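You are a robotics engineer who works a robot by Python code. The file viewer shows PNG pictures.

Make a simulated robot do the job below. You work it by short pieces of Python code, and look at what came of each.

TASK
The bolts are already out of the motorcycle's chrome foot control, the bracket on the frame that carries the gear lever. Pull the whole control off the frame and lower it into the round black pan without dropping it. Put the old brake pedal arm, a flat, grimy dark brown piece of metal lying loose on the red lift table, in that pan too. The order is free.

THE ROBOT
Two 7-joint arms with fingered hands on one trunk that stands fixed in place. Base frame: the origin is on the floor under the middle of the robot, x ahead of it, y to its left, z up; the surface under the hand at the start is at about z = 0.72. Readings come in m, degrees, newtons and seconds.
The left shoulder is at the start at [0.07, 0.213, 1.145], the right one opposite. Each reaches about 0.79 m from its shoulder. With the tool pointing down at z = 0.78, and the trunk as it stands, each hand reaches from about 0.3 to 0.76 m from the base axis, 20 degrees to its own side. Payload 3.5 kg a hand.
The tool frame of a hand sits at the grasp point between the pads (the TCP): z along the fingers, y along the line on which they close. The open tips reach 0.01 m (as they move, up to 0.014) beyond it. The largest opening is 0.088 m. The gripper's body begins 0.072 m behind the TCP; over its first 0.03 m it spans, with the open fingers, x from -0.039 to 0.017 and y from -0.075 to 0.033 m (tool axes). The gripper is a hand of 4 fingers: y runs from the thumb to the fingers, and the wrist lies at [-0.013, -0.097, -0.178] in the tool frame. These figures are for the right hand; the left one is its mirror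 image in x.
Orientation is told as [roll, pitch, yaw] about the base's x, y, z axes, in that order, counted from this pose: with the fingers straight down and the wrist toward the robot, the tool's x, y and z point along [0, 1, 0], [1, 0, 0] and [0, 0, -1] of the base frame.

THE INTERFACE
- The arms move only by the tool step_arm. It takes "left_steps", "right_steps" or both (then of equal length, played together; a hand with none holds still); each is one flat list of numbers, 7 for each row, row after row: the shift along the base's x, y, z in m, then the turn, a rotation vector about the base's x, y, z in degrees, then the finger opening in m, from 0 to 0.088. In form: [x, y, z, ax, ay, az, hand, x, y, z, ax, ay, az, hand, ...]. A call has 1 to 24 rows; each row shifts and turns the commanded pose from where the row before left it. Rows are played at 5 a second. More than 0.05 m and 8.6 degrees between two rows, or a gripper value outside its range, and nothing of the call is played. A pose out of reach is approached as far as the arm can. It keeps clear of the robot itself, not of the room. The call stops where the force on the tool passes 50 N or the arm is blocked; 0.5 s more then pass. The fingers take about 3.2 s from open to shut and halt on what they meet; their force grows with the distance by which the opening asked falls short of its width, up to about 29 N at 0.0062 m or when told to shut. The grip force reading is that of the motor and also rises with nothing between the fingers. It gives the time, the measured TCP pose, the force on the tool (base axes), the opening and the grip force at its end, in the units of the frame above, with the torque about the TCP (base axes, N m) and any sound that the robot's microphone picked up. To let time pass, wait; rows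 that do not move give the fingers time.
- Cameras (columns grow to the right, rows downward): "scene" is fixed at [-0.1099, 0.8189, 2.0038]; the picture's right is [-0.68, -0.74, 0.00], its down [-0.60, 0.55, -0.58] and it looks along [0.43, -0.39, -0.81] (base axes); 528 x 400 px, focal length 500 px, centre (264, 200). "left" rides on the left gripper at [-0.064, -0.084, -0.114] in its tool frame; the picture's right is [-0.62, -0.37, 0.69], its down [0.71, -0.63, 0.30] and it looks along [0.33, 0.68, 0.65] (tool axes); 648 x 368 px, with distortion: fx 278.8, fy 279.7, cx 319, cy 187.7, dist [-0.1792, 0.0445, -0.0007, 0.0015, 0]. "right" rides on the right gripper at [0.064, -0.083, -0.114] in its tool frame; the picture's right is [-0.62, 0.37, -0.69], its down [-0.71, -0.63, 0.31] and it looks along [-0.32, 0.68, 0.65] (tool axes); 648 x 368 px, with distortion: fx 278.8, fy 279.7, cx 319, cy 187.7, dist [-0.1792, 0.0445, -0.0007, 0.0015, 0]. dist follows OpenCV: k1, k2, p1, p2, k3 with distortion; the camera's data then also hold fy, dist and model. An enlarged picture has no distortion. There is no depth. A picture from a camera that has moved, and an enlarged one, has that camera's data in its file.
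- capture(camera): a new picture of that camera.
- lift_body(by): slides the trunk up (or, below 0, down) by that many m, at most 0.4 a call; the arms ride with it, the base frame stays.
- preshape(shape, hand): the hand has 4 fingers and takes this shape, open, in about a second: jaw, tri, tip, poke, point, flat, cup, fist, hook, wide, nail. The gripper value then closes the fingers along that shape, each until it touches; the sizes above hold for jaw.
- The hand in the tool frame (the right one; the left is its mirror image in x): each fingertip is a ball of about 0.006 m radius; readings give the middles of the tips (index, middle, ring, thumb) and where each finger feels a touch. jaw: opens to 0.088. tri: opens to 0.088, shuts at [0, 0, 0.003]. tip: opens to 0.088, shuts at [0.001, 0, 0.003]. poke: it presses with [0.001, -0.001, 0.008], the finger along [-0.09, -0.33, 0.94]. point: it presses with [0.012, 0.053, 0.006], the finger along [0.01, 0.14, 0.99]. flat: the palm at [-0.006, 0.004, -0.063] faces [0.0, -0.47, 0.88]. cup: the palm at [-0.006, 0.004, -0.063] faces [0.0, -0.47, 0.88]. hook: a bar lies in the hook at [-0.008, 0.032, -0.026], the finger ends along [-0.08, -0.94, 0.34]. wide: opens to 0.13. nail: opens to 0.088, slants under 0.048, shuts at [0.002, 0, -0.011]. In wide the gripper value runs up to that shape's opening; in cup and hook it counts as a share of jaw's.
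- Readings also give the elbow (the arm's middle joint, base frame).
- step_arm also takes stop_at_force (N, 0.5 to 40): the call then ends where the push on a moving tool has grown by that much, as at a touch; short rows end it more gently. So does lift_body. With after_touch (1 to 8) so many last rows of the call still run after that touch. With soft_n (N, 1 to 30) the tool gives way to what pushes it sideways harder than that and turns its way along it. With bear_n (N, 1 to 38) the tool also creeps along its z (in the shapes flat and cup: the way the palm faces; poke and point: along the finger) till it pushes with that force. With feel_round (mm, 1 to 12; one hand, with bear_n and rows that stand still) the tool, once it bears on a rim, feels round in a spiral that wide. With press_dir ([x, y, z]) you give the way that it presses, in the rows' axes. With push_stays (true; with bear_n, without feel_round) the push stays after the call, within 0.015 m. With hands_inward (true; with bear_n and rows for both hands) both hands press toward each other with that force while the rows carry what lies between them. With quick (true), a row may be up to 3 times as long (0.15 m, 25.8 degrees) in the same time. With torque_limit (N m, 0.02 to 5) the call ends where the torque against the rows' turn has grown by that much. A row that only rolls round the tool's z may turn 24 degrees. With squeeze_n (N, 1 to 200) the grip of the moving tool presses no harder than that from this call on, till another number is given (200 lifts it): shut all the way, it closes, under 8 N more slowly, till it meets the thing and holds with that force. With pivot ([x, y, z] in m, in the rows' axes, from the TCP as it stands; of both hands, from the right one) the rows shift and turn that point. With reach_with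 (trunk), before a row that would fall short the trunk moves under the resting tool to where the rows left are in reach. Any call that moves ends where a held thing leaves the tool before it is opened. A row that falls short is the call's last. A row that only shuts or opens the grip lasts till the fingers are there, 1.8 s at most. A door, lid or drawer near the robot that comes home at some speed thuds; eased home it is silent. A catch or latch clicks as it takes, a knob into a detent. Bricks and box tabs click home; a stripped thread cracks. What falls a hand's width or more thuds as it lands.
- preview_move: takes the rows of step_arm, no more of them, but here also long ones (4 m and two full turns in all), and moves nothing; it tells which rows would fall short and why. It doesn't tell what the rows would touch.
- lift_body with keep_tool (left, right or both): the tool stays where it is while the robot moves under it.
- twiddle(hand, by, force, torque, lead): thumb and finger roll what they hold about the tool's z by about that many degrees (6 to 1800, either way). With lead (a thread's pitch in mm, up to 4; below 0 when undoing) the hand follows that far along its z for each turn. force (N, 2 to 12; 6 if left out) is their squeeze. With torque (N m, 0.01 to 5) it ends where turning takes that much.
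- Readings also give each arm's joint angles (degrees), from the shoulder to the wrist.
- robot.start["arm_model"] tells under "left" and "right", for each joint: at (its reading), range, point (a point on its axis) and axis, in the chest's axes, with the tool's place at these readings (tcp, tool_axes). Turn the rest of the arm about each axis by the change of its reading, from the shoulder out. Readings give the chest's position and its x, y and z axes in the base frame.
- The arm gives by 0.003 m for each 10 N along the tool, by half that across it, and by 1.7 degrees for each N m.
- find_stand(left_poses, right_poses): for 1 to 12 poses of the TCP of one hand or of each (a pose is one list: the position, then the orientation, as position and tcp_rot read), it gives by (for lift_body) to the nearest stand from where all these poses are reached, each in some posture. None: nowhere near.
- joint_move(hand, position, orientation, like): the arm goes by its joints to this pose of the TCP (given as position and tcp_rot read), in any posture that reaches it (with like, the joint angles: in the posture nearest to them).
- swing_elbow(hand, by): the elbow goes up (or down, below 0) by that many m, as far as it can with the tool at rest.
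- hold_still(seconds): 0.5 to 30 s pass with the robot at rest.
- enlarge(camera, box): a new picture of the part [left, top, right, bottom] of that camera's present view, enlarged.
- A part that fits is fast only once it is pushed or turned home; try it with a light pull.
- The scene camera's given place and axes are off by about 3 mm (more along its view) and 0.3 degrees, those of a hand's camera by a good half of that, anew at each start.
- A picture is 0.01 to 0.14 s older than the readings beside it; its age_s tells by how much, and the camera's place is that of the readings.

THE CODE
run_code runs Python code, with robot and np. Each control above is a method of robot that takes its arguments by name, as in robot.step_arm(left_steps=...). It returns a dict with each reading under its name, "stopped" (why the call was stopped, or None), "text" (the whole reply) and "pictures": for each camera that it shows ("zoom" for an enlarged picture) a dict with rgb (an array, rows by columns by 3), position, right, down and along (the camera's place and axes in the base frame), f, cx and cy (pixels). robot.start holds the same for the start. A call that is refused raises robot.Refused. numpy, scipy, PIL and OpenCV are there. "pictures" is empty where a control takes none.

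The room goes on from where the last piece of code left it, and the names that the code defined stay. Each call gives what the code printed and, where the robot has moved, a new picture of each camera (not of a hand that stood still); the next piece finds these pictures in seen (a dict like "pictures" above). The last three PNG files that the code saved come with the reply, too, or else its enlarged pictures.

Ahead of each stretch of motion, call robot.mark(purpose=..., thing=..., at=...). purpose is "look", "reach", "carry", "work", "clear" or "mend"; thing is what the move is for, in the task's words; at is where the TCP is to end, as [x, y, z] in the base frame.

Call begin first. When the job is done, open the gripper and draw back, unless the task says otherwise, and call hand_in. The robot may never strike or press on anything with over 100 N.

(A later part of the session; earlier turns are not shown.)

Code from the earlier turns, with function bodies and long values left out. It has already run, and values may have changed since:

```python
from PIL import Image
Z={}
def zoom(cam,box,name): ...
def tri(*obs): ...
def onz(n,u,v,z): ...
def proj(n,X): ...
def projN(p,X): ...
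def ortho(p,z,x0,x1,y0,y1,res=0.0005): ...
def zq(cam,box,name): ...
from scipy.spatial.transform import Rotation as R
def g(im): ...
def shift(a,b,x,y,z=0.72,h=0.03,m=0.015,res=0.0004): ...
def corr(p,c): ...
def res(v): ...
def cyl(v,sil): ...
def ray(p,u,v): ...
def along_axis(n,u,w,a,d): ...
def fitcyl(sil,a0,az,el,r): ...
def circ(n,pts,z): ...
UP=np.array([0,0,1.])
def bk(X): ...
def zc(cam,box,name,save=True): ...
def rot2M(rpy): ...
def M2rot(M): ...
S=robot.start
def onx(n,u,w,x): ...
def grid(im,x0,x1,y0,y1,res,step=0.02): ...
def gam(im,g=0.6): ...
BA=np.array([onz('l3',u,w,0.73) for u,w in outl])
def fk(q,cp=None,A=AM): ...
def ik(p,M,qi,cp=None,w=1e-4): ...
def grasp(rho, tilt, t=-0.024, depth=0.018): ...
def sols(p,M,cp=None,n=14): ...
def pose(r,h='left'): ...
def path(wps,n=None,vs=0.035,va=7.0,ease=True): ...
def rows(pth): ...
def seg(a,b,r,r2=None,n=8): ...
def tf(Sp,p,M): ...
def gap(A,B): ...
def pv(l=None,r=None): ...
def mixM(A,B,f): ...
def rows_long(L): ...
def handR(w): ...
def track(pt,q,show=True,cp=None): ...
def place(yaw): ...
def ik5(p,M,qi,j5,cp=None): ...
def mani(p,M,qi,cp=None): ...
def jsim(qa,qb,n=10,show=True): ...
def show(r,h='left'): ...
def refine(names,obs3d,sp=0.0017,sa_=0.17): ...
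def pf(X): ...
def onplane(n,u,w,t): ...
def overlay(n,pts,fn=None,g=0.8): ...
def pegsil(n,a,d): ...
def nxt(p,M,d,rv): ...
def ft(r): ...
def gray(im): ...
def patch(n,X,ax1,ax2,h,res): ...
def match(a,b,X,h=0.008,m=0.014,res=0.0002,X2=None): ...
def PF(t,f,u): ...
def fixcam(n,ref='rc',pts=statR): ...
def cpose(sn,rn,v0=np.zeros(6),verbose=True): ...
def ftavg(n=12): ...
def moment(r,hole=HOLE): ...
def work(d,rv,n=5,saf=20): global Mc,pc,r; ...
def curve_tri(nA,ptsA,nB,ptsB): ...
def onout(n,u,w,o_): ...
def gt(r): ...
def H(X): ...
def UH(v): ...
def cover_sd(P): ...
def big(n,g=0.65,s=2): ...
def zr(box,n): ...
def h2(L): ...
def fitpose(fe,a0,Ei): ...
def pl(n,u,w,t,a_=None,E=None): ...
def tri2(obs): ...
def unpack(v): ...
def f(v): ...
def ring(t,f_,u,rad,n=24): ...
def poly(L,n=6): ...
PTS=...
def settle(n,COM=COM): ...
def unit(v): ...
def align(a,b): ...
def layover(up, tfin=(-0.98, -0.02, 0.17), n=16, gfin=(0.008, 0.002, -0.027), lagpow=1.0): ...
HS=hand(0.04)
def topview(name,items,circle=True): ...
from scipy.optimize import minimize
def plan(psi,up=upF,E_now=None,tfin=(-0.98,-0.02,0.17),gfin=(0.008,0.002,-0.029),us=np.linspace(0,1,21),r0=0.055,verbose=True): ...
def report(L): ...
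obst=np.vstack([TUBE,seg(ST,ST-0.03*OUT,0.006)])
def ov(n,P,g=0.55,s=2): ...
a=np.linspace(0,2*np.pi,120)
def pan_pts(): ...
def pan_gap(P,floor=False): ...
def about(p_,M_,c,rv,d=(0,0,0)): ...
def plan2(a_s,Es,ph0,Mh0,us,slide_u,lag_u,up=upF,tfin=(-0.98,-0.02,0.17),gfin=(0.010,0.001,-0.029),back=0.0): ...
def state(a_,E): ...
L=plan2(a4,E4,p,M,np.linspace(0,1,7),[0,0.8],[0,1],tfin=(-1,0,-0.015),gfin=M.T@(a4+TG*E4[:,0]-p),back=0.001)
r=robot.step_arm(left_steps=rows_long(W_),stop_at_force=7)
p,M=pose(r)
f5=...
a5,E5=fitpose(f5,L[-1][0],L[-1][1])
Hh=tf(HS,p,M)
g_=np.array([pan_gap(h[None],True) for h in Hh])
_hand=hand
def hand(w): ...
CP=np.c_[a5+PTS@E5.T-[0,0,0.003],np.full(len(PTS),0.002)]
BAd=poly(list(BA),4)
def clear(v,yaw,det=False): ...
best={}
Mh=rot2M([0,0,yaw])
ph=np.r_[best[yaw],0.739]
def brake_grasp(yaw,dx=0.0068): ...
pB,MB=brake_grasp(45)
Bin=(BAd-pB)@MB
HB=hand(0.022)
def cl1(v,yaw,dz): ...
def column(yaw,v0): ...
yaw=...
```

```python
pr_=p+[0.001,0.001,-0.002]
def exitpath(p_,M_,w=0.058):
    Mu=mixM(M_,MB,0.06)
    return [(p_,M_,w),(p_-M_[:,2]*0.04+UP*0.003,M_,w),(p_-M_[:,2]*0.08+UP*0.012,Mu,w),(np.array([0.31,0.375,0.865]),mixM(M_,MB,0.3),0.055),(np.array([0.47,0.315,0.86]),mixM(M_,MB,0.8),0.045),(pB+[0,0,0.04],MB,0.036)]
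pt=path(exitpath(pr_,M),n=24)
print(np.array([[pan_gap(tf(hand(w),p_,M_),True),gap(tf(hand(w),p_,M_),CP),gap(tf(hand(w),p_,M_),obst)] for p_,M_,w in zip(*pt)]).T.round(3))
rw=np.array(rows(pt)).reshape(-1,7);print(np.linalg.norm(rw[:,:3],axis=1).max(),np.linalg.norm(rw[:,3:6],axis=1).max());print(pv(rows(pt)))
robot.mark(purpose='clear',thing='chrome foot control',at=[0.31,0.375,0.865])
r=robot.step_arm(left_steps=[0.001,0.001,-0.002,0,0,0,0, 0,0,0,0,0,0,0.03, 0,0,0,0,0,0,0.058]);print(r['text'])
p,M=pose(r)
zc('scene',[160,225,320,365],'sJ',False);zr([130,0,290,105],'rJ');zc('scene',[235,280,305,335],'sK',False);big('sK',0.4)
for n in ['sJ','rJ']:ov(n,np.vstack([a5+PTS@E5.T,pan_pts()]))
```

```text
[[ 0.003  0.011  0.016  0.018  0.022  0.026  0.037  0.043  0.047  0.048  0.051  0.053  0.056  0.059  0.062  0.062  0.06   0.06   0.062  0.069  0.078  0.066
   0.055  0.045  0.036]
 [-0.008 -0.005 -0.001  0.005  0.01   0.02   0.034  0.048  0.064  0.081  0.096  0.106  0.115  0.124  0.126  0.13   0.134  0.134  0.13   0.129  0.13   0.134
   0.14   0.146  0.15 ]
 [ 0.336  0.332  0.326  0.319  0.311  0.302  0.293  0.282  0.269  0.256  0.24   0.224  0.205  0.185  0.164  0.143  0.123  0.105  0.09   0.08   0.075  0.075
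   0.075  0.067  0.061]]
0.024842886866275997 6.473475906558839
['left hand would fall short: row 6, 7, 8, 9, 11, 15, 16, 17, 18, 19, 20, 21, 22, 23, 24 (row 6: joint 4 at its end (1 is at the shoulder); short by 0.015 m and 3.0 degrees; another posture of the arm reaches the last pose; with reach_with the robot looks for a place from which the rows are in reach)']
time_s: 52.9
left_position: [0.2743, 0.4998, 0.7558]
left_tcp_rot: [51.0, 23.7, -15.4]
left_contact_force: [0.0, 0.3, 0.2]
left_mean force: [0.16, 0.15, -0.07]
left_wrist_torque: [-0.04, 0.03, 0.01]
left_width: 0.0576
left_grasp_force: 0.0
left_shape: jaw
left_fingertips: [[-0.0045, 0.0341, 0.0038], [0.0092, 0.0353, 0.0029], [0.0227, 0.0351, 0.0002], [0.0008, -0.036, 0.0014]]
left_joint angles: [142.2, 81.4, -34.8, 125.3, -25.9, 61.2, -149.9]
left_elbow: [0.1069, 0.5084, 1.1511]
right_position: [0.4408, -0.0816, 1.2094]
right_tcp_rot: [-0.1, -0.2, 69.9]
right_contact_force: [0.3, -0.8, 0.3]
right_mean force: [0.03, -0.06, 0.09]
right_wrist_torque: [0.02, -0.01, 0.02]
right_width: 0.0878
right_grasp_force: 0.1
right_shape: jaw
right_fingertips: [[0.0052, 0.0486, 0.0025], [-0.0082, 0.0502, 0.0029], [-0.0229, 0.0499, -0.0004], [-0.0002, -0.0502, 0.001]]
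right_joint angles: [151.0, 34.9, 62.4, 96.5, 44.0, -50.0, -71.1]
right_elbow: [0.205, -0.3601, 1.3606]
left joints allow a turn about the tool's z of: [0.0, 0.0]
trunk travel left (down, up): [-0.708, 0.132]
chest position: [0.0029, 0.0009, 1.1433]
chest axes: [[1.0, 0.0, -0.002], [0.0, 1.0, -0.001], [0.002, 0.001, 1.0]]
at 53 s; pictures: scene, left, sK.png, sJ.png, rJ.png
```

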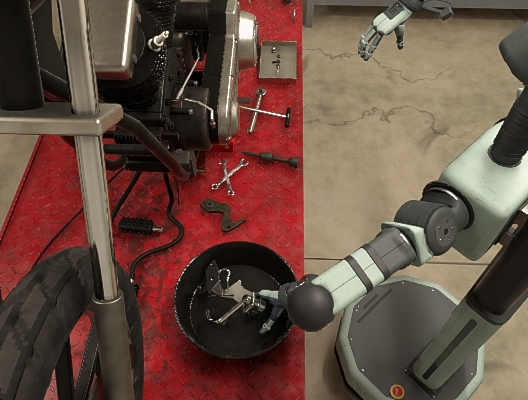

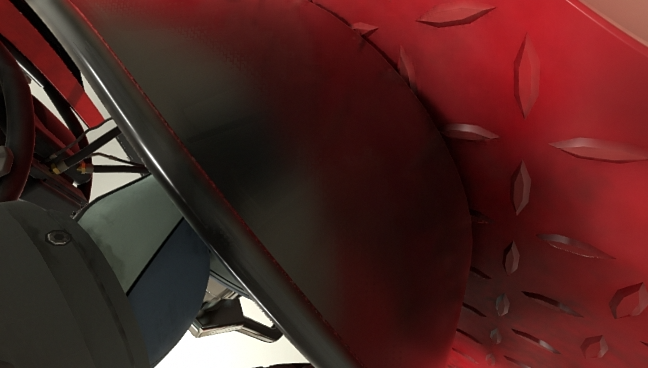

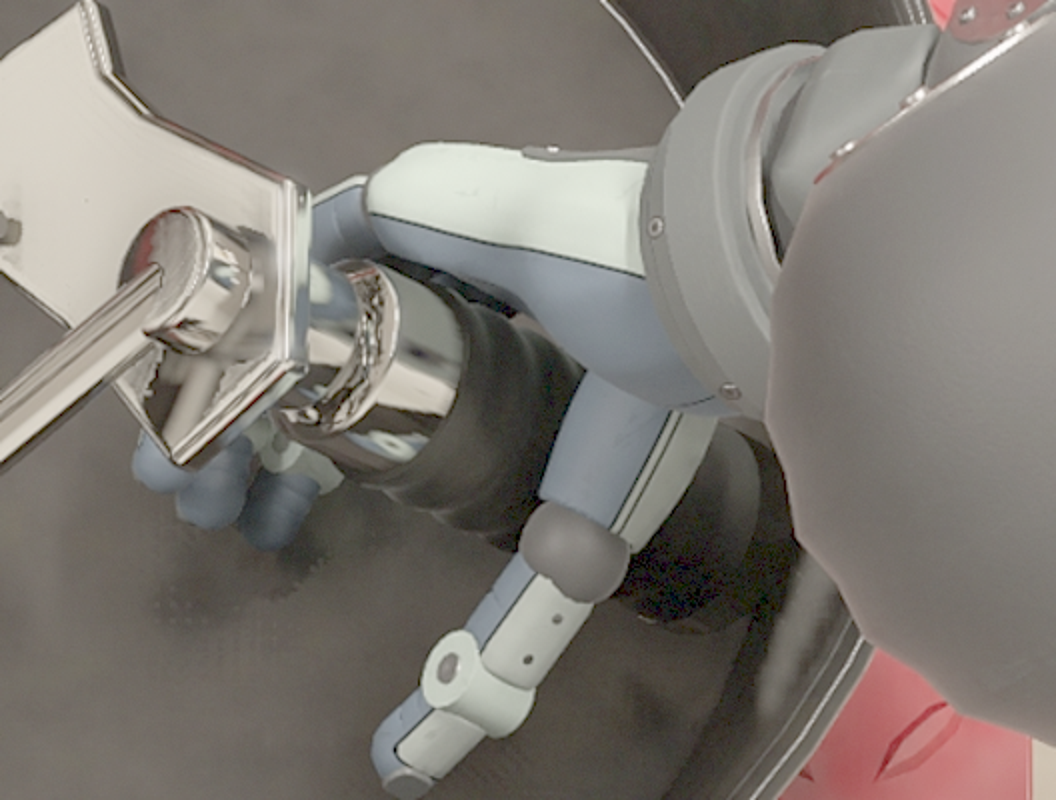

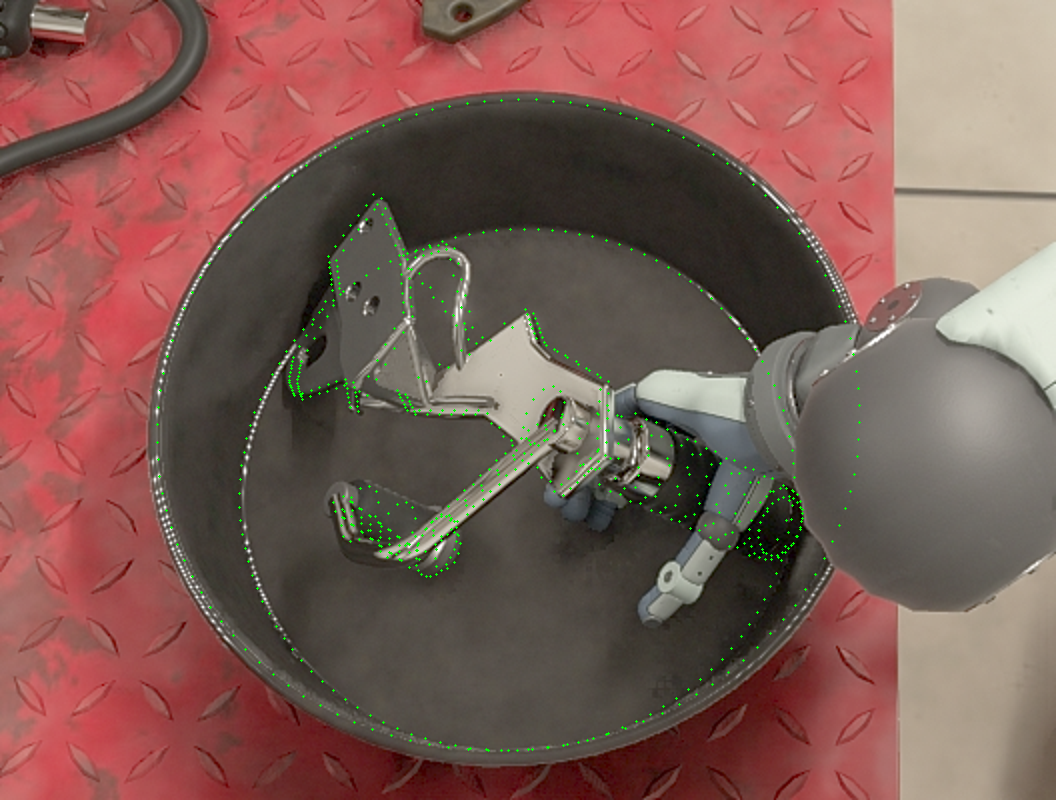

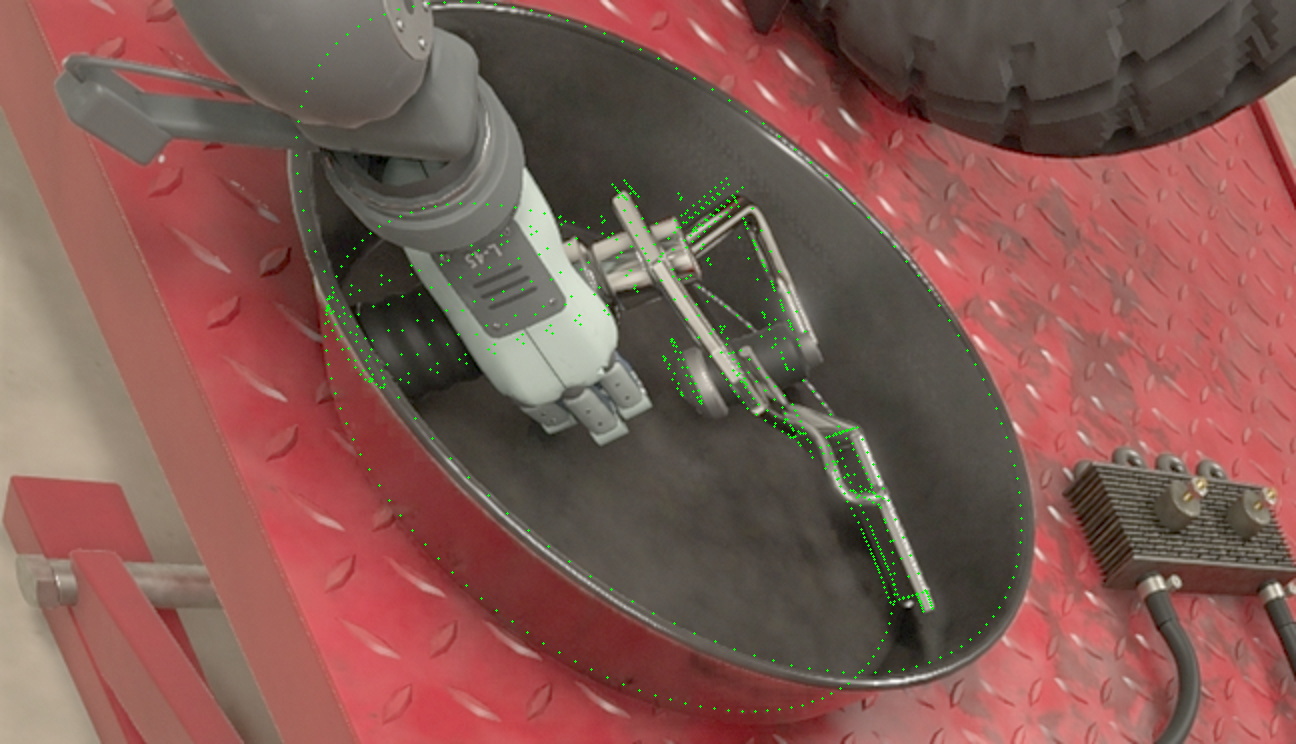

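```python
qn=np.array(r['left_joint angles']);cpn=np.array(r['chest position'])
print(M.T)
def Rb(rv):return R.from_rotvec(rv,degrees=True).as_matrix()
def exitpath(yw,mid,f1=0.45,w=0.058):
    M1_=Rb([0,0,yw*0.3])@M;M2_=Rb([0,0,yw])@mixM(M,MB,0.08)
    return [(p,M,w),(p-M[:,2]*0.04+UP*0.001,M1_,w),(p-M[:,2]*0.078+UP*0.006+[0.006,0,0],M2_,w),(np.array(mid),mixM(M2_,MB,f1),0.055),(np.array([0.5,0.335,0.845]),mixM(M2_,MB,0.85),0.045),(pB+[0,0,0.04],MB,0.036)]
for yw,mid,f1 in [(10,[0.33,0.4,0.86],0.4),(20,[0.33,0.4,0.86],0.4),(20,[0.35,0.41,0.86],0.5),(15,[0.36,0.41,0.86],0.7)]:
    pt=path(exitpath(yw,mid,f1),n=24);print(yw,mid,pv(rows(pt)))
    print(np.array([[pan_gap(tf(hand(w),p_,M_),True),gap(tf(hand(w),p_,M_),CP)] for p_,M_,w in zip(*pt)]).T.round(3))
track(pt,qn,cp=cpn);mani(pB,MB,[95,10,10,67,30,5,30],cpn)
```

```text
[[ 0.4683  0.5238  0.7116]
 [ 0.8828 -0.2432 -0.4019]
 [-0.0375  0.8164 -0.5762]]
10 [0.33, 0.4, 0.86] ['every row is in reach']
[[ 0.004  0.012  0.018  0.02   0.022  0.027  0.033  0.037  0.041  0.047  0.053  0.058  0.059  0.054  0.045  0.042  0.044  0.047  0.054  0.064  0.076  0.066
   0.055  0.045  0.036]
 [-0.008 -0.004 -0.001  0.004  0.008  0.01   0.015  0.017  0.019  0.026  0.036  0.049  0.06   0.072  0.081  0.09   0.103  0.111  0.114  0.119  0.125  0.131
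   0.138  0.145  0.15 ]]
20 [0.33, 0.4, 0.86] ['every row is in reach']
[[ 0.004  0.013  0.02   0.021  0.023  0.026  0.031  0.033  0.035  0.04   0.047  0.054  0.059  0.058  0.049  0.044  0.044  0.046  0.052  0.062  0.074  0.067
   0.055  0.045  0.036]
 [-0.008 -0.005 -0.001  0.005  0.007  0.007  0.005  0.007  0.012  0.012  0.023  0.039  0.056  0.067  0.081  0.088  0.1    0.111  0.113  0.118  0.123  0.13
   0.138  0.145  0.15 ]]
20 [0.35, 0.41, 0.86] ['every row is in reach']
[[ 0.004  0.013  0.02   0.021  0.023  0.027  0.032  0.033  0.037  0.044  0.053  0.06   0.065  0.063  0.052  0.042  0.042  0.044  0.05   0.061  0.073  0.069
   0.056  0.045  0.036]
 [-0.008 -0.005 -0.     0.005  0.007  0.006  0.005  0.008  0.009  0.004  0.011  0.024  0.038  0.051  0.066  0.076  0.092  0.108  0.113  0.118  0.124  0.13
   0.138  0.145  0.15 ]]
15 [0.36, 0.41, 0.86] ['every row is in reach']
[[ 0.004  0.013  0.019  0.021  0.024  0.029  0.034  0.036  0.039  0.045  0.051  0.058  0.062  0.063  0.057  0.046  0.039  0.042  0.047  0.058  0.07   0.072
   0.058  0.046  0.036]
 [-0.008 -0.004  0.001  0.005  0.009  0.008  0.011  0.012  0.006  0.004  0.007  0.015  0.026  0.037  0.05   0.063  0.079  0.1    0.11   0.117  0.123  0.13
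   0.137  0.145  0.15 ]]
[ 143.   81.  -35.  125.  -24.   61. -148.] 0.0014 [0.1067 0.5064 1.1525] [0.2011 0.3846 0.906 ]
[ 145.   81.  -34.  128.  -20.   65. -146.] 0.0031 [0.1075 0.5062 1.1547] [0.2041 0.3698 0.9154]
[ 149.   82.  -33.  132.  -13.   70. -141.] 0.0114 [0.104  0.5067 1.1529] [0.2076 0.3524 0.9252]
[ 154.   86.  -36.  134.  -14.   76. -144.] 0.036 [0.0934 0.5078 1.138 ] [0.211  0.334  0.9325]
[ 151.   95.  -31.  136.  -34.   83. -168.] 0.0276 [0.0725 0.5051 1.097 ] [0.224  0.3189 0.9423]
[ 151.  100.  -26.  136.  -36.   89. -172.] 0.0163 [0.0609 0.5002 1.0734] [0.2361 0.3112 0.9526]
[ 151.  105.  -21.  137.  -35.   93. -172.] 0.0129 [0.0531 0.4951 1.0562] [0.2459 0.307  0.9621]
[ 150.  109.  -15.  137.  -35.   96. -172.] 0.0139 [0.0438 0.4891 1.0406] [0.2532 0.3071 0.9729]
[ 149.  115.   -8.  138.  -33.   98. -172.] 0.0179 [0.0285 0.4785 1.0198] [0.2584 0.3111 0.985 ]
[ 149.  124.    1.  138.  -28.   99. -172.] 0.0231 [0.0101 0.4579 0.9885] [0.2624 0.3176 0.9976]
[ 152.  135.    8.  138.  -21.   99. -172.] 0.0266 [-0.0007  0.4251  0.9495] [0.2666 0.325  1.0097]
[ 158.  145.   14.  138.  -13.  100. -172.] 0.0237 [0.0048 0.3865 0.9125] [0.2724 0.332  1.0207]
[ 162.  147.   14.  137.  -17.  101. -172.] 0.0174 [0.0207 0.3789 0.9032] [0.2814 0.3357 1.0297]
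[ 167.  147.   11.  135.  -20.  103. -171.] 0.0008 [0.0415 0.3778 0.8991] [0.2954 0.3353 1.0369]
[ 170.  142.    4.  134.  -25.  102. -165.] 0.0376 [0.0584 0.3964 0.9113] [0.3095 0.3232 1.0372]
[ 170.  142.    2.  134.  -17.   96. -153.] 0.1521 [0.0581 0.394  0.9095] [0.3121 0.3076 1.0272]
[ 170.  143.    2.  132.   -7.   88. -141.] 0.269 [0.0575 0.3897 0.9062] [0.3161 0.2977 1.014 ]
[ 170.  143.    1.  130.   -1.   79. -131.] 0.3834 [0.0575 0.389  0.9057] [0.3217 0.2955 0.9986]
[ 170.  143.    1.  126.    2.   70. -126.] 0.4912 [0.0573 0.3881 0.905 ] [0.3285 0.2996 0.9814]
[ 170.  145.    0.  122.    1.   61. -124.] 0.5887 [0.0566 0.3824 0.901 ] [0.3353 0.306  0.9618]
[ 170.  147.   -0.  118.   -1.   53. -124.] 0.6785 [0.0555 0.373  0.8947] [0.3408 0.312  0.9405]
[ 170.  147.   -1.  114.   -2.   46. -122.] 0.7658 [0.0555 0.3725 0.8943] [0.3447 0.3193 0.9205]
[ 170.  147.   -2.  110.   -3.   40. -120.] 0.853 [0.0554 0.3721 0.8941] [0.3469 0.3261 0.9031]
[ 170.  147.   -3.  107.   -4.   36. -118.] 0.9382 [0.0554 0.3719 0.894 ] [0.3478 0.3318 0.8889]
[ 170.  147.   -3.  105.   -4.   32. -116.] 1.017 [0.0553 0.3717 0.8939] [0.3479 0.3363 0.878 ]
[  42.   -8. -166.   55.  -63.   44.  153.] 0.204 [0.2854 0.1773 0.9426]
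[  39.  -10. -161.   61.  -57.   44.  152.] 0.039 [0.2746 0.172  0.9326]
[  63.  -26. -100.   67.  -40.   12.  109.] 0.0 [0.3192 0.1086 1.0205]
[ 82. -23. -61.  71. -20.   1.  84.] 0.0 [0.3468 0.1204 1.0893]
[ 93. -13. -31.  72.  -0.  -2.  61.] 0.0 [0.3622 0.1622 1.1346]
[98.  1. -5. 71. 20.  1. 39.] 0.0 [0.3662 0.2224 1.1541]
[94. 19. 27. 67. 40. 12. 14.] 0.0 [0.3547 0.2951 1.1388]
[ 69.  35.  92.  61.  57.  44. -28.] 0.039 [0.3111 0.359  1.0523]
[ 69.  33.  93.  58.  60.  44. -27.] 0.12 [0.3167 0.3495 1.0525]
[ 70.  31.  93.  55.  63.  44. -27.] 0.204 [0.3212 0.3412 1.0529]
at 53 s; pictures: scene
```

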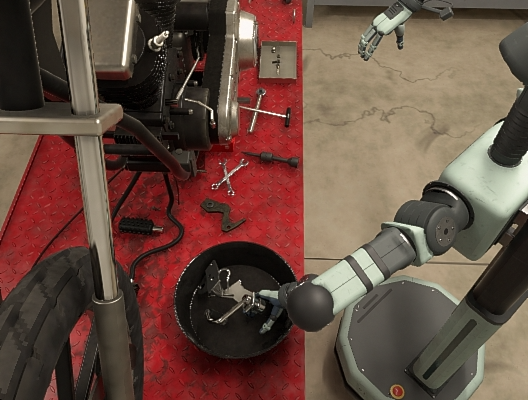

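```python
WP=exitpath(10,[0.33,0.4,0.86],0.4)
pt=path(WP,n=24);rw=rows(pt);A_,B_=rw[:12*7],rw[12*7:]
print(pv(A_),pv(rw))
robot.mark(purpose='clear',thing='chrome foot control',at=pt[0][12].tolist())
r=robot.step_arm(left_steps=A_);show(r);print(pt[0][12],M2rot(pt[1][12]))
t=pv(B_+[0,0,-0.04,0,0,0,0.036]);print(t)
if r['stopped'] is None and t==['every row is in reach'] and np.linalg.norm(pose(r)[0]-pt[0][12])<0.006:
    robot.mark(purpose='reach',thing='old brake pedal arm',at=pB.tolist())
    r=robot.step_arm(left_steps=B_);show(r);pc,Mc=pt[0][-1],pt[1][-1];print(pc)
    zc('left',[260,120,460,300],'lJ',False);ov('lJ',BAd,0.6);zr([225,110,315,190],'rK');ov('rK',BAd,0.7)
```

```text
['every row is in reach'] ['every row is in reach']
t 59.3 stopped None
  left_position [0.3482, 0.393, 0.8622]
  left_tcp_rot [27.7, 6.1, 18.5]
  left_contact_force [-0.6, -0.2, -0.6]
  left_wrist_torque [-0.03, -0.01, 0.02]
  left_width 0.0535
  left_grasp_force 0.1
  left_shape jaw
  left_fingertips [[-0.0052, 0.033, 0.0032], [0.0089, 0.0323, 0.0031], [0.0232, 0.0329, 0.0001], [-0.0007, -0.0331, 0.0016]]
  left_joint angles [134.0, 22.8, 1.5, 138.2, 46.8, 34.8, 4.8]
  left_elbow [0.2867, 0.326, 1.3133]
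  left joints allow a turn about the tool's z of [210.0, -210.0]
  chest position [0.0031, 0.0003, 1.1435]
[0.3479 0.3914 0.8649] [27.3422  5.83   18.4313]
['every row is in reach']
t 62.1 stopped None
  left_position [0.596, 0.3325, 0.7721]
  left_tcp_rot [0.2, 0.5, 45.3]
  left_contact_force [-0.4, -0.4, 0.1]
  left_wrist_torque [-0.04, -0.05, -0.04]
  left_width 0.0361
  left_grasp_force 0.1
  left_shape jaw
  left_fingertips [[-0.005, 0.0228, 0.0031], [0.0094, 0.0241, 0.0026], [0.0231, 0.0253, -0.0003], [0.0004, -0.0254, 0.0029]]
  left_joint angles [103.7, 15.5, 17.3, 75.9, 37.0, 7.7, 21.3]
  left_elbow [0.3535, 0.2827, 1.1858]
  left joints allow a turn about the tool's z of [110.0, -40.0]
  chest position [0.0034, -0.0002, 1.1437]
[0.5986 0.3328 0.774 ]
at 62 s; pictures: scene, left, lJ.png, rK.png
```

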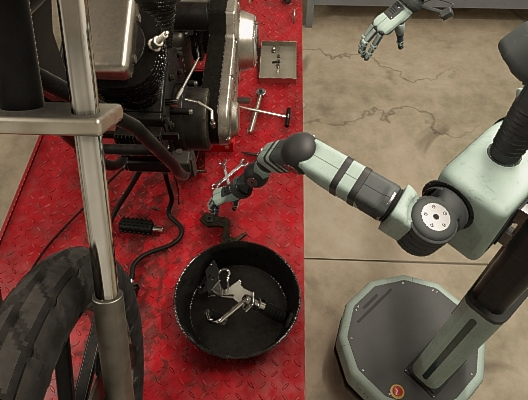

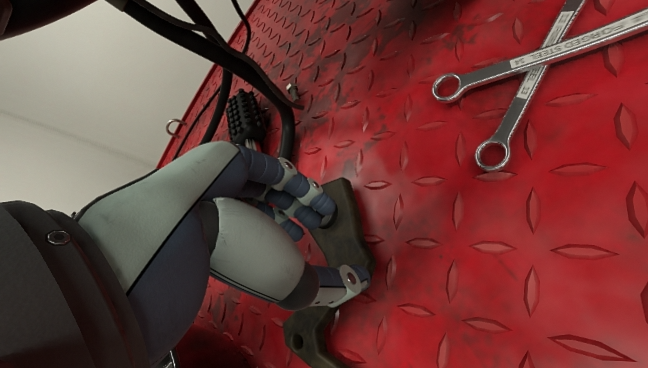

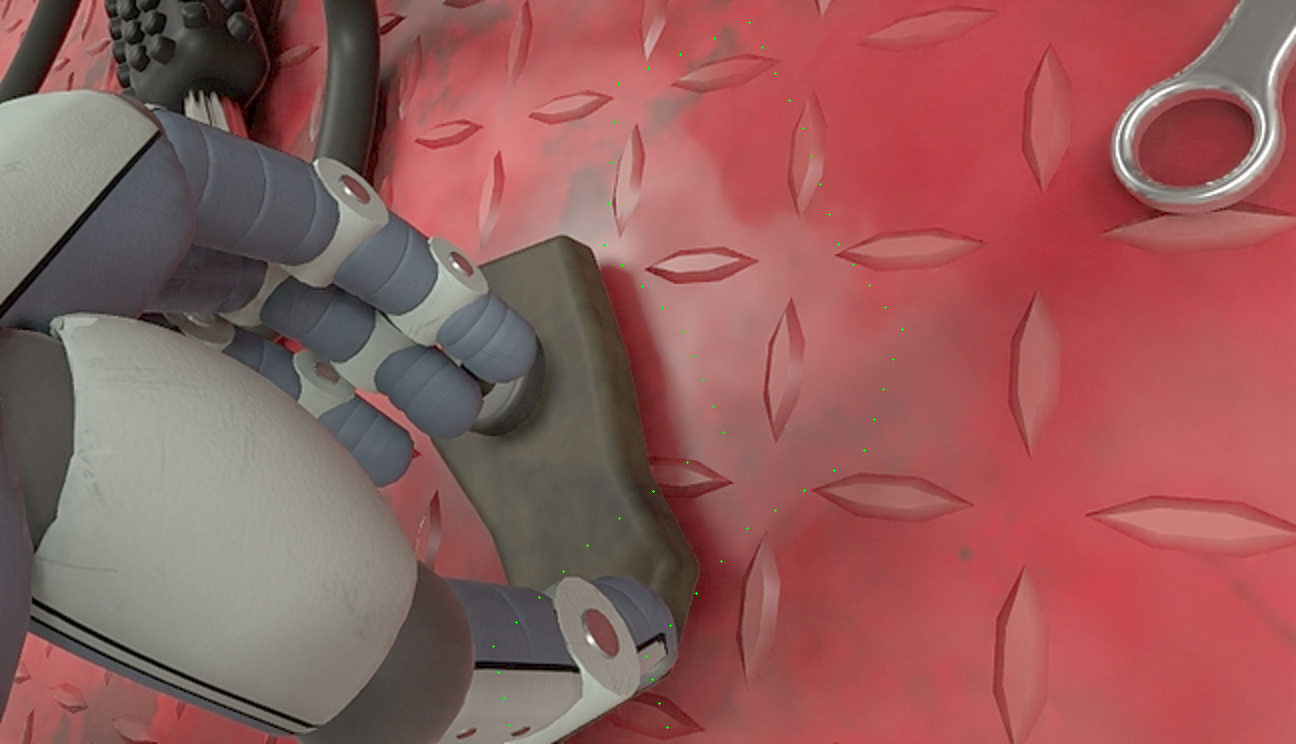

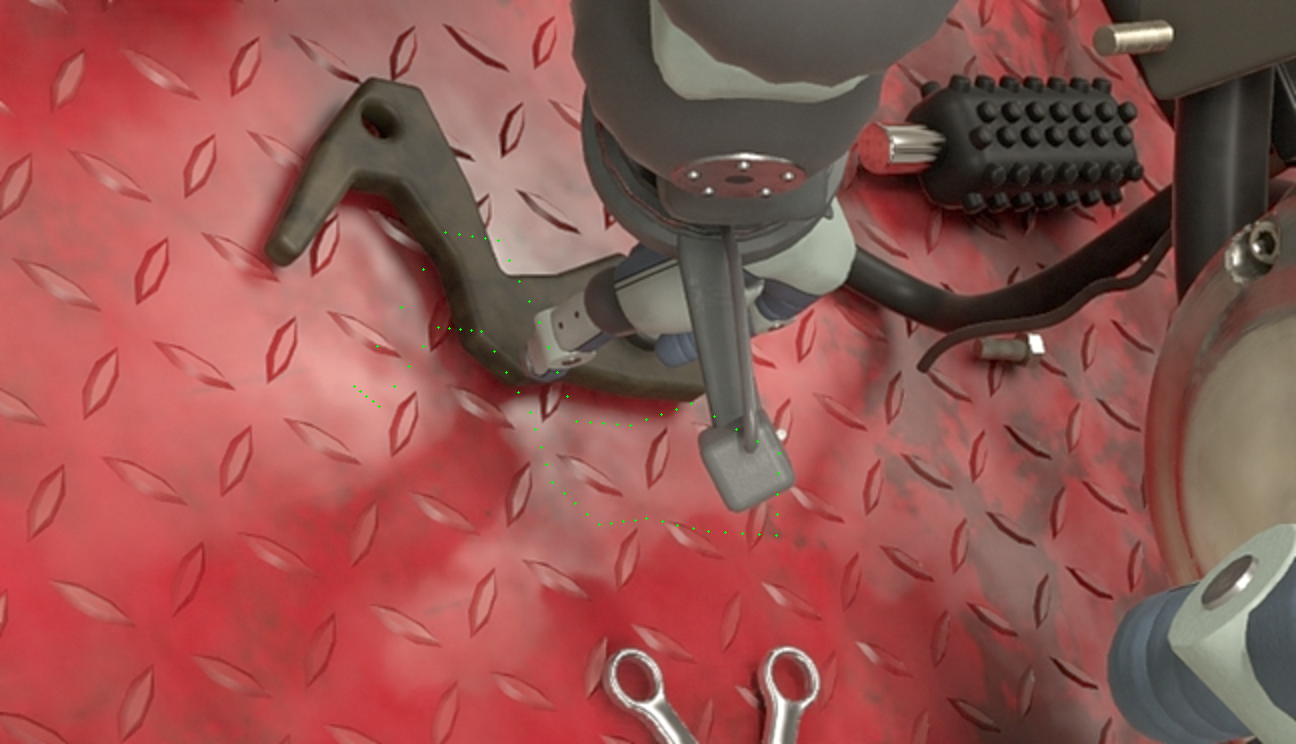

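```python
print(r['text'])
zc('scene',[185,190,265,255],'sL',False);zc('left',[260,160,420,368],'lK',False)
bx=(0.48,0.70,0.28,0.44)
Image.fromarray(np.hstack([grid(gam(ortho(n,0.73,*bx,0.0003)),*bx,0.0003) for n in ['sL','rK','lK']])).save('o.png')
big('lK')
now=robot.capture(camera='scene')['pictures']['scene']['rgb']
Image.fromarray(np.hstack([S['pictures']['scene']['rgb'][:,80:330],now[:,80:330]])).resize((1250,1000),Image.BICUBIC).save('cmp.png')
```

```text
time_s: 62.1
left_position: [0.596, 0.3325, 0.7721]
left_tcp_rot: [0.2, 0.5, 45.3]
left_contact_force: [-0.4, -0.4, 0.1]
left_wrist_torque: [-0.04, -0.05, -0.04]
left_width: 0.0361
left_grasp_force: 0.1
left_shape: jaw
left_fingertips: [[-0.005, 0.0228, 0.0031], [0.0094, 0.0241, 0.0026], [0.0231, 0.0253, -0.0003], [0.0004, -0.0254, 0.0029]]
left_joint angles: [103.7, 15.5, 17.3, 75.9, 37.0, 7.7, 21.3]
left_elbow: [0.3535, 0.2827, 1.1858]
right_position: [0.4414, -0.0826, 1.2086]
right_tcp_rot: [-0.1, -0.2, 69.9]
right_contact_force: [-0.5, 0.0, -0.7]
right_wrist_torque: [0.0, 0.0, -0.01]
right_width: 0.0878
right_grasp_force: 0.1
right_shape: jaw
right_fingertips: [[0.0052, 0.0486, 0.0025], [-0.0082, 0.0502, 0.0029], [-0.0229, 0.0499, -0.0004], [-0.0002, -0.0502, 0.001]]
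right_joint angles: [151.3, 35.1, 62.6, 96.8, 44.2, -50.0, -71.0]
right_elbow: [0.2038, -0.3632, 1.3623]
left joints allow a turn about the tool's z of: [110.0, -40.0]
trunk travel left (down, up): [-0.708, 0.132]
chest position: [0.0034, -0.0002, 1.1437]
chest axes: [[1.0, 0.0, -0.0035], [0.0, 1.0, -0.0002], [0.0035, 0.0002, 1.0]]
at 62 s; pictures: o.png, lK.png, cmp.png
```

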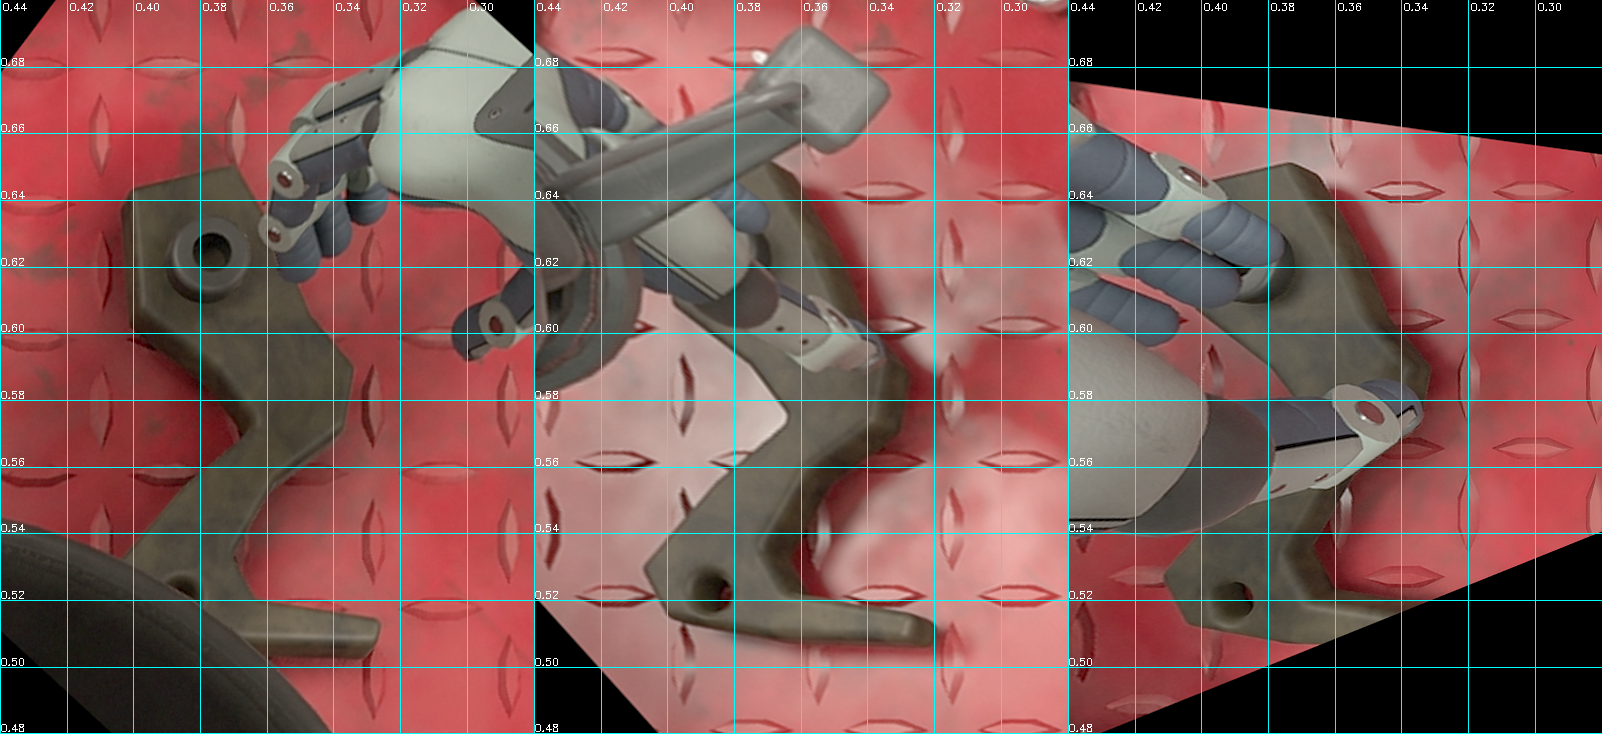

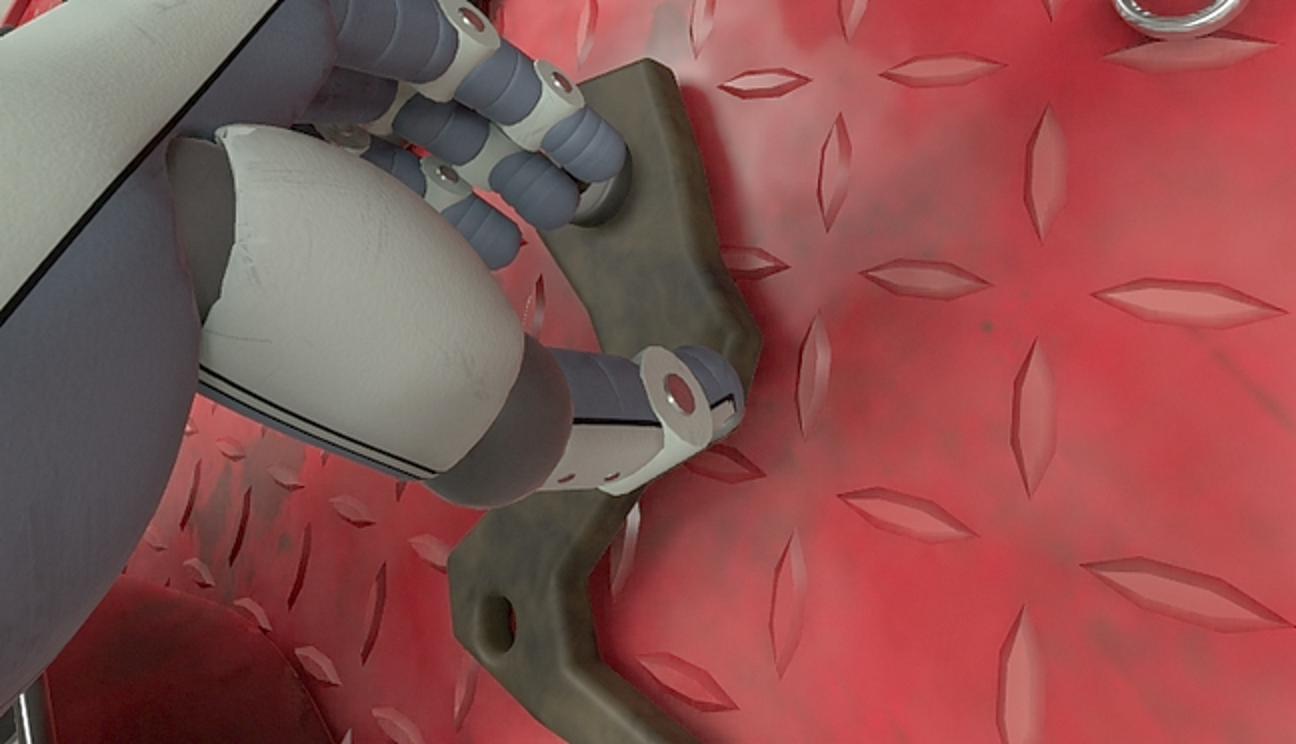

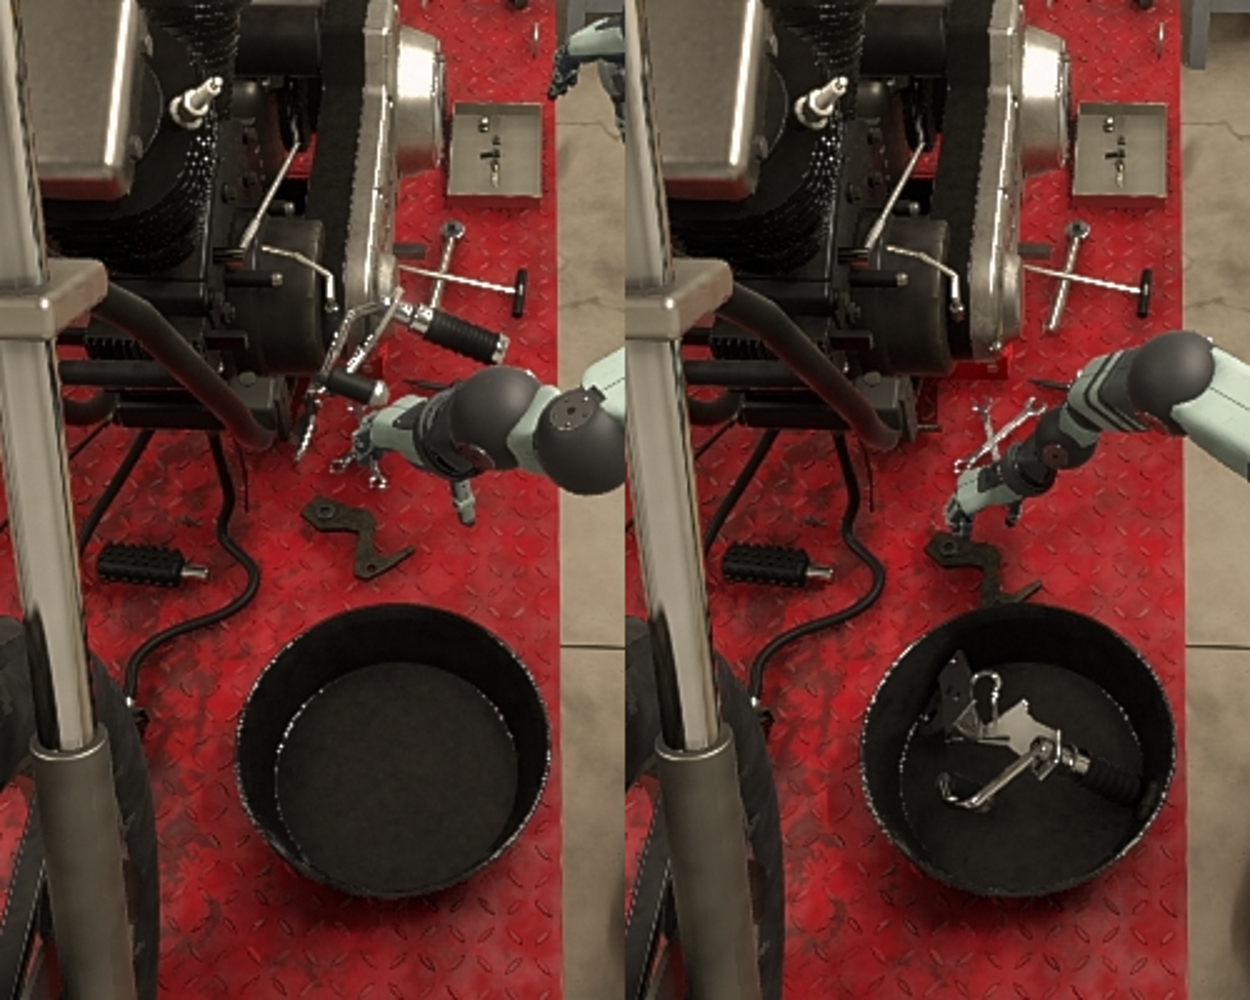

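```python
p,M=pose(r)
tips=np.array(r['left_fingertips'])@M.T+p
print([2*proj('lK',t_) for t_ in tips])
for nm,o,ref in [('far corner',h2([('lK',646,59)])+[('sL',*proj('sL',[0.6505,0.3695,0.73]))],BA[0]),('elbow',h2([('lK',449,558),('rK',417,88)]),BA[11]),('hole',h2([('lK',496,624),('rK',381,118)]),np.array([0.5626,0.3537,0.73])),
   ('concave',h2([('rK',501,273)])+[('sL',*proj('sL',[0.573,0.3655,0.73]))],BA[13])]:
    X,e=tri(*o);print(nm,X,X-ref,e)
def moveBA(P,d,ang):
    c=np.array([0.6,0.335,0]);return (P-c)@Rb([0,0,ang]).T+c+d
dB=np.array([-0.0398,0.0355,0.001]);BA2=moveBA(BAd,dB,-0.5)
ov('lK',np.vstack([BA2,BA2*[1,1,0]+[0,0,0.72],tips]),0.6);ov('rK',BA2,0.7);ov('sL',BA2,0.6)
```

```text
[array([599.8614, 161.2441]), array([547.7504, 208.2991]), array([491.7647, 248.2582]), array([702.0254, 404.7722])]
far corner [0.6493 0.3705 0.7332] [-0.0416  0.0357  0.0032] [0.0005, 0.0005]
elbow [0.5286 0.4058 0.733 ] [-0.041   0.0318  0.003 ] [0.0012, 0.0012]
hole [0.5215 0.3857 0.7341] [-0.0411  0.032   0.0041] [0.0008, 0.0008]
concave [0.5742 0.3648 0.7283] [-0.0381  0.035  -0.0017] [0.0002, 0.0002]
at 62 s; pictures: lK.png, rK.png, sL.png
```

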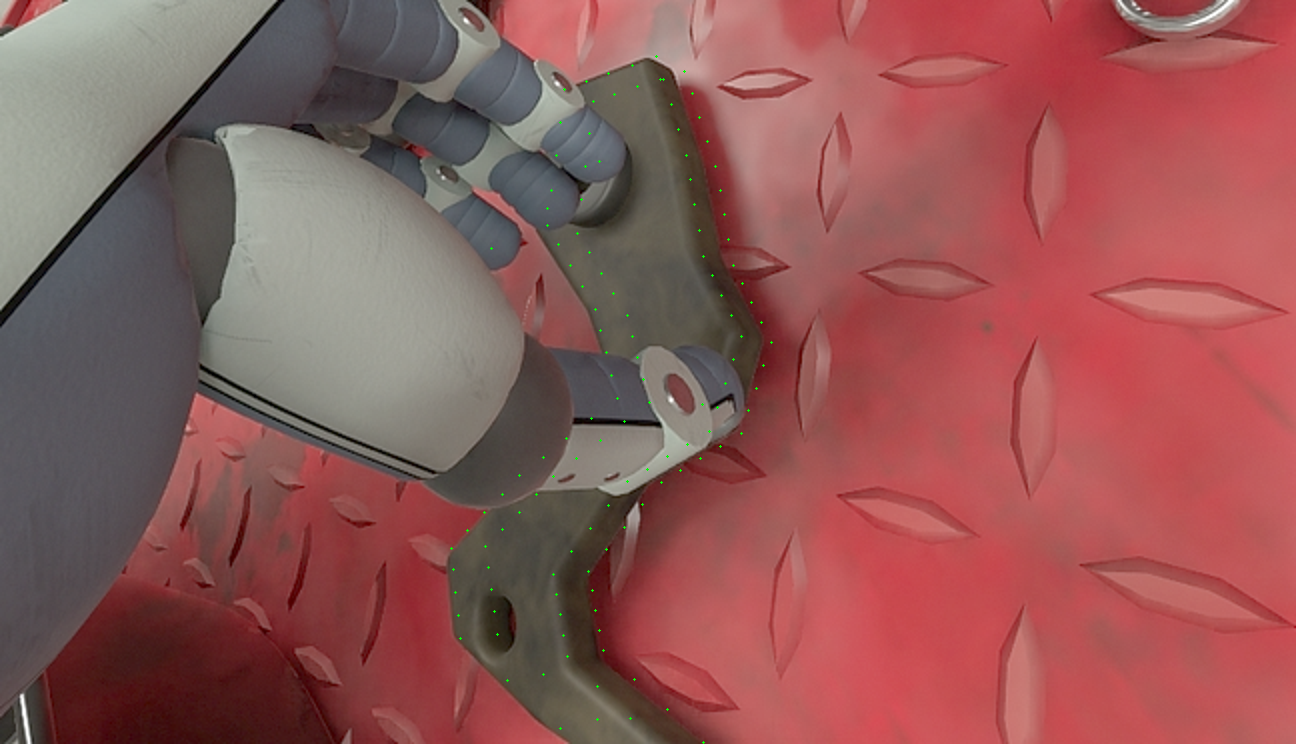

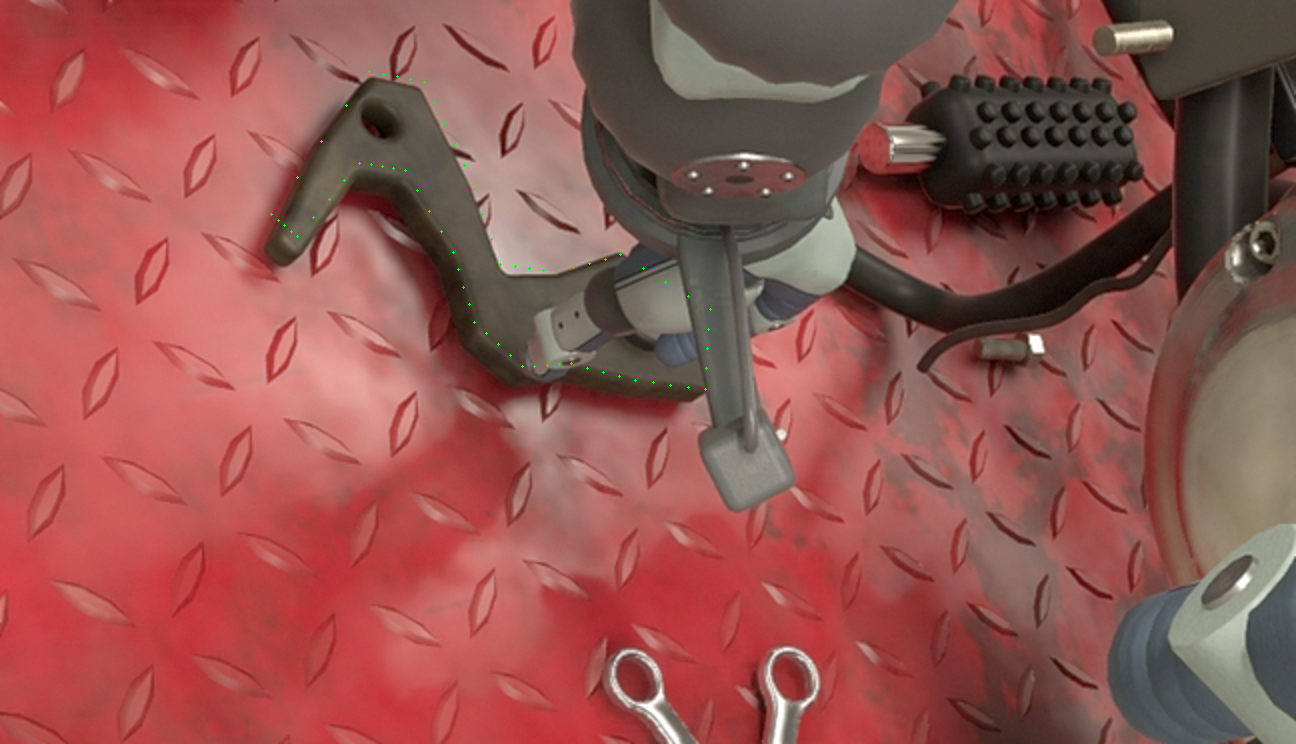

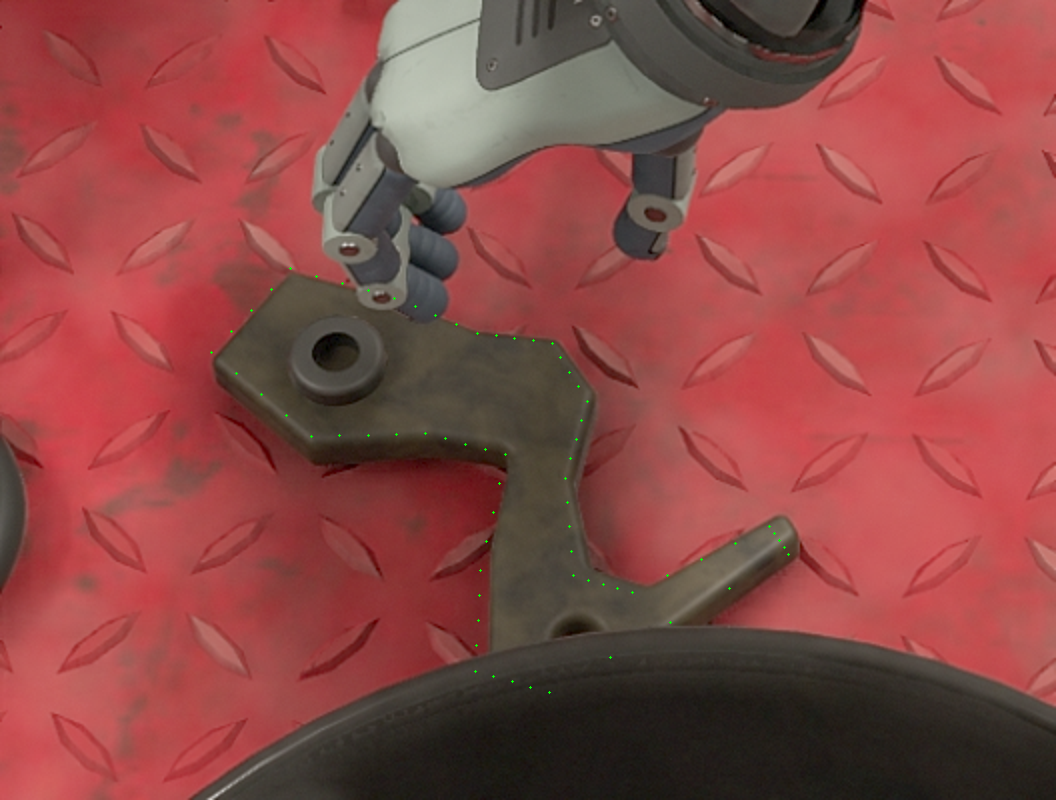

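```python
dB=np.array([-0.040,0.0342,0.0025]);BA2=moveBA(BAd,dB,0.8);pB2=np.r_[(pB+dB)[:2],0.729]
robot.mark(purpose='reach',thing='old brake pedal arm',at=pB2.tolist())
pn=pB2+[0,0,0.019]
pt=path([(pc,Mc,0.036),(pn+[0.012,-0.01,0.014],MB,0.036),(pn,MB,0.036)],n=5)
r=robot.step_arm(left_steps=rows(pt));show(r);pc,Mc=pn,MB;print(pc)
p,M=pose(r);tips=np.array(r['left_fingertips'])@M.T+p;land=tips*[1,1,0]+[0,0,0.7325]
circs=np.vstack([t_+0.006*np.c_[np.cos(a[::6]),np.sin(a[::6]),0*a[::6]] for t_ in land])
zc('scene',[185,190,265,255],'sM',False);zc('left',[280,110,440,330],'lL',False);zr([220,105,300,170],'rL')
for n in ['sM','lL','rL']:ov(n,np.vstack([BA2,circs]),0.6)
print(Z['lL']['position']-M@[-0.064,-0.084,-0.114])
```

```text
t 63.9 stopped None
  left_position [0.5571, 0.3677, 0.7452]
  left_tcp_rot [0.2, 0.5, 45.3]
  left_contact_force [0.4, 0.4, -0.2]
  left_wrist_torque [-0.02, -0.01, -0.02]
  left_width 0.0361
  left_grasp_force 0.0
  left_shape jaw
  left_fingertips [[-0.0048, 0.0241, 0.004], [0.0094, 0.0241, 0.0026], [0.0231, 0.0253, -0.0003], [0.0004, -0.0254, 0.0029]]
  left_joint angles [103.4, 21.1, 14.0, 83.2, 32.5, 15.5, 20.8]
  left_elbow [0.3473, 0.3139, 1.1787]
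  left joints allow a turn about the tool's z of [120.0, -50.0]
  chest position [0.0032, -0.0001, 1.1437]
[0.5586 0.367  0.748 ]
[0.5578 0.3672 0.7454]
at 64 s; pictures: scene, left, sM.png, lL.png, rL.png
```

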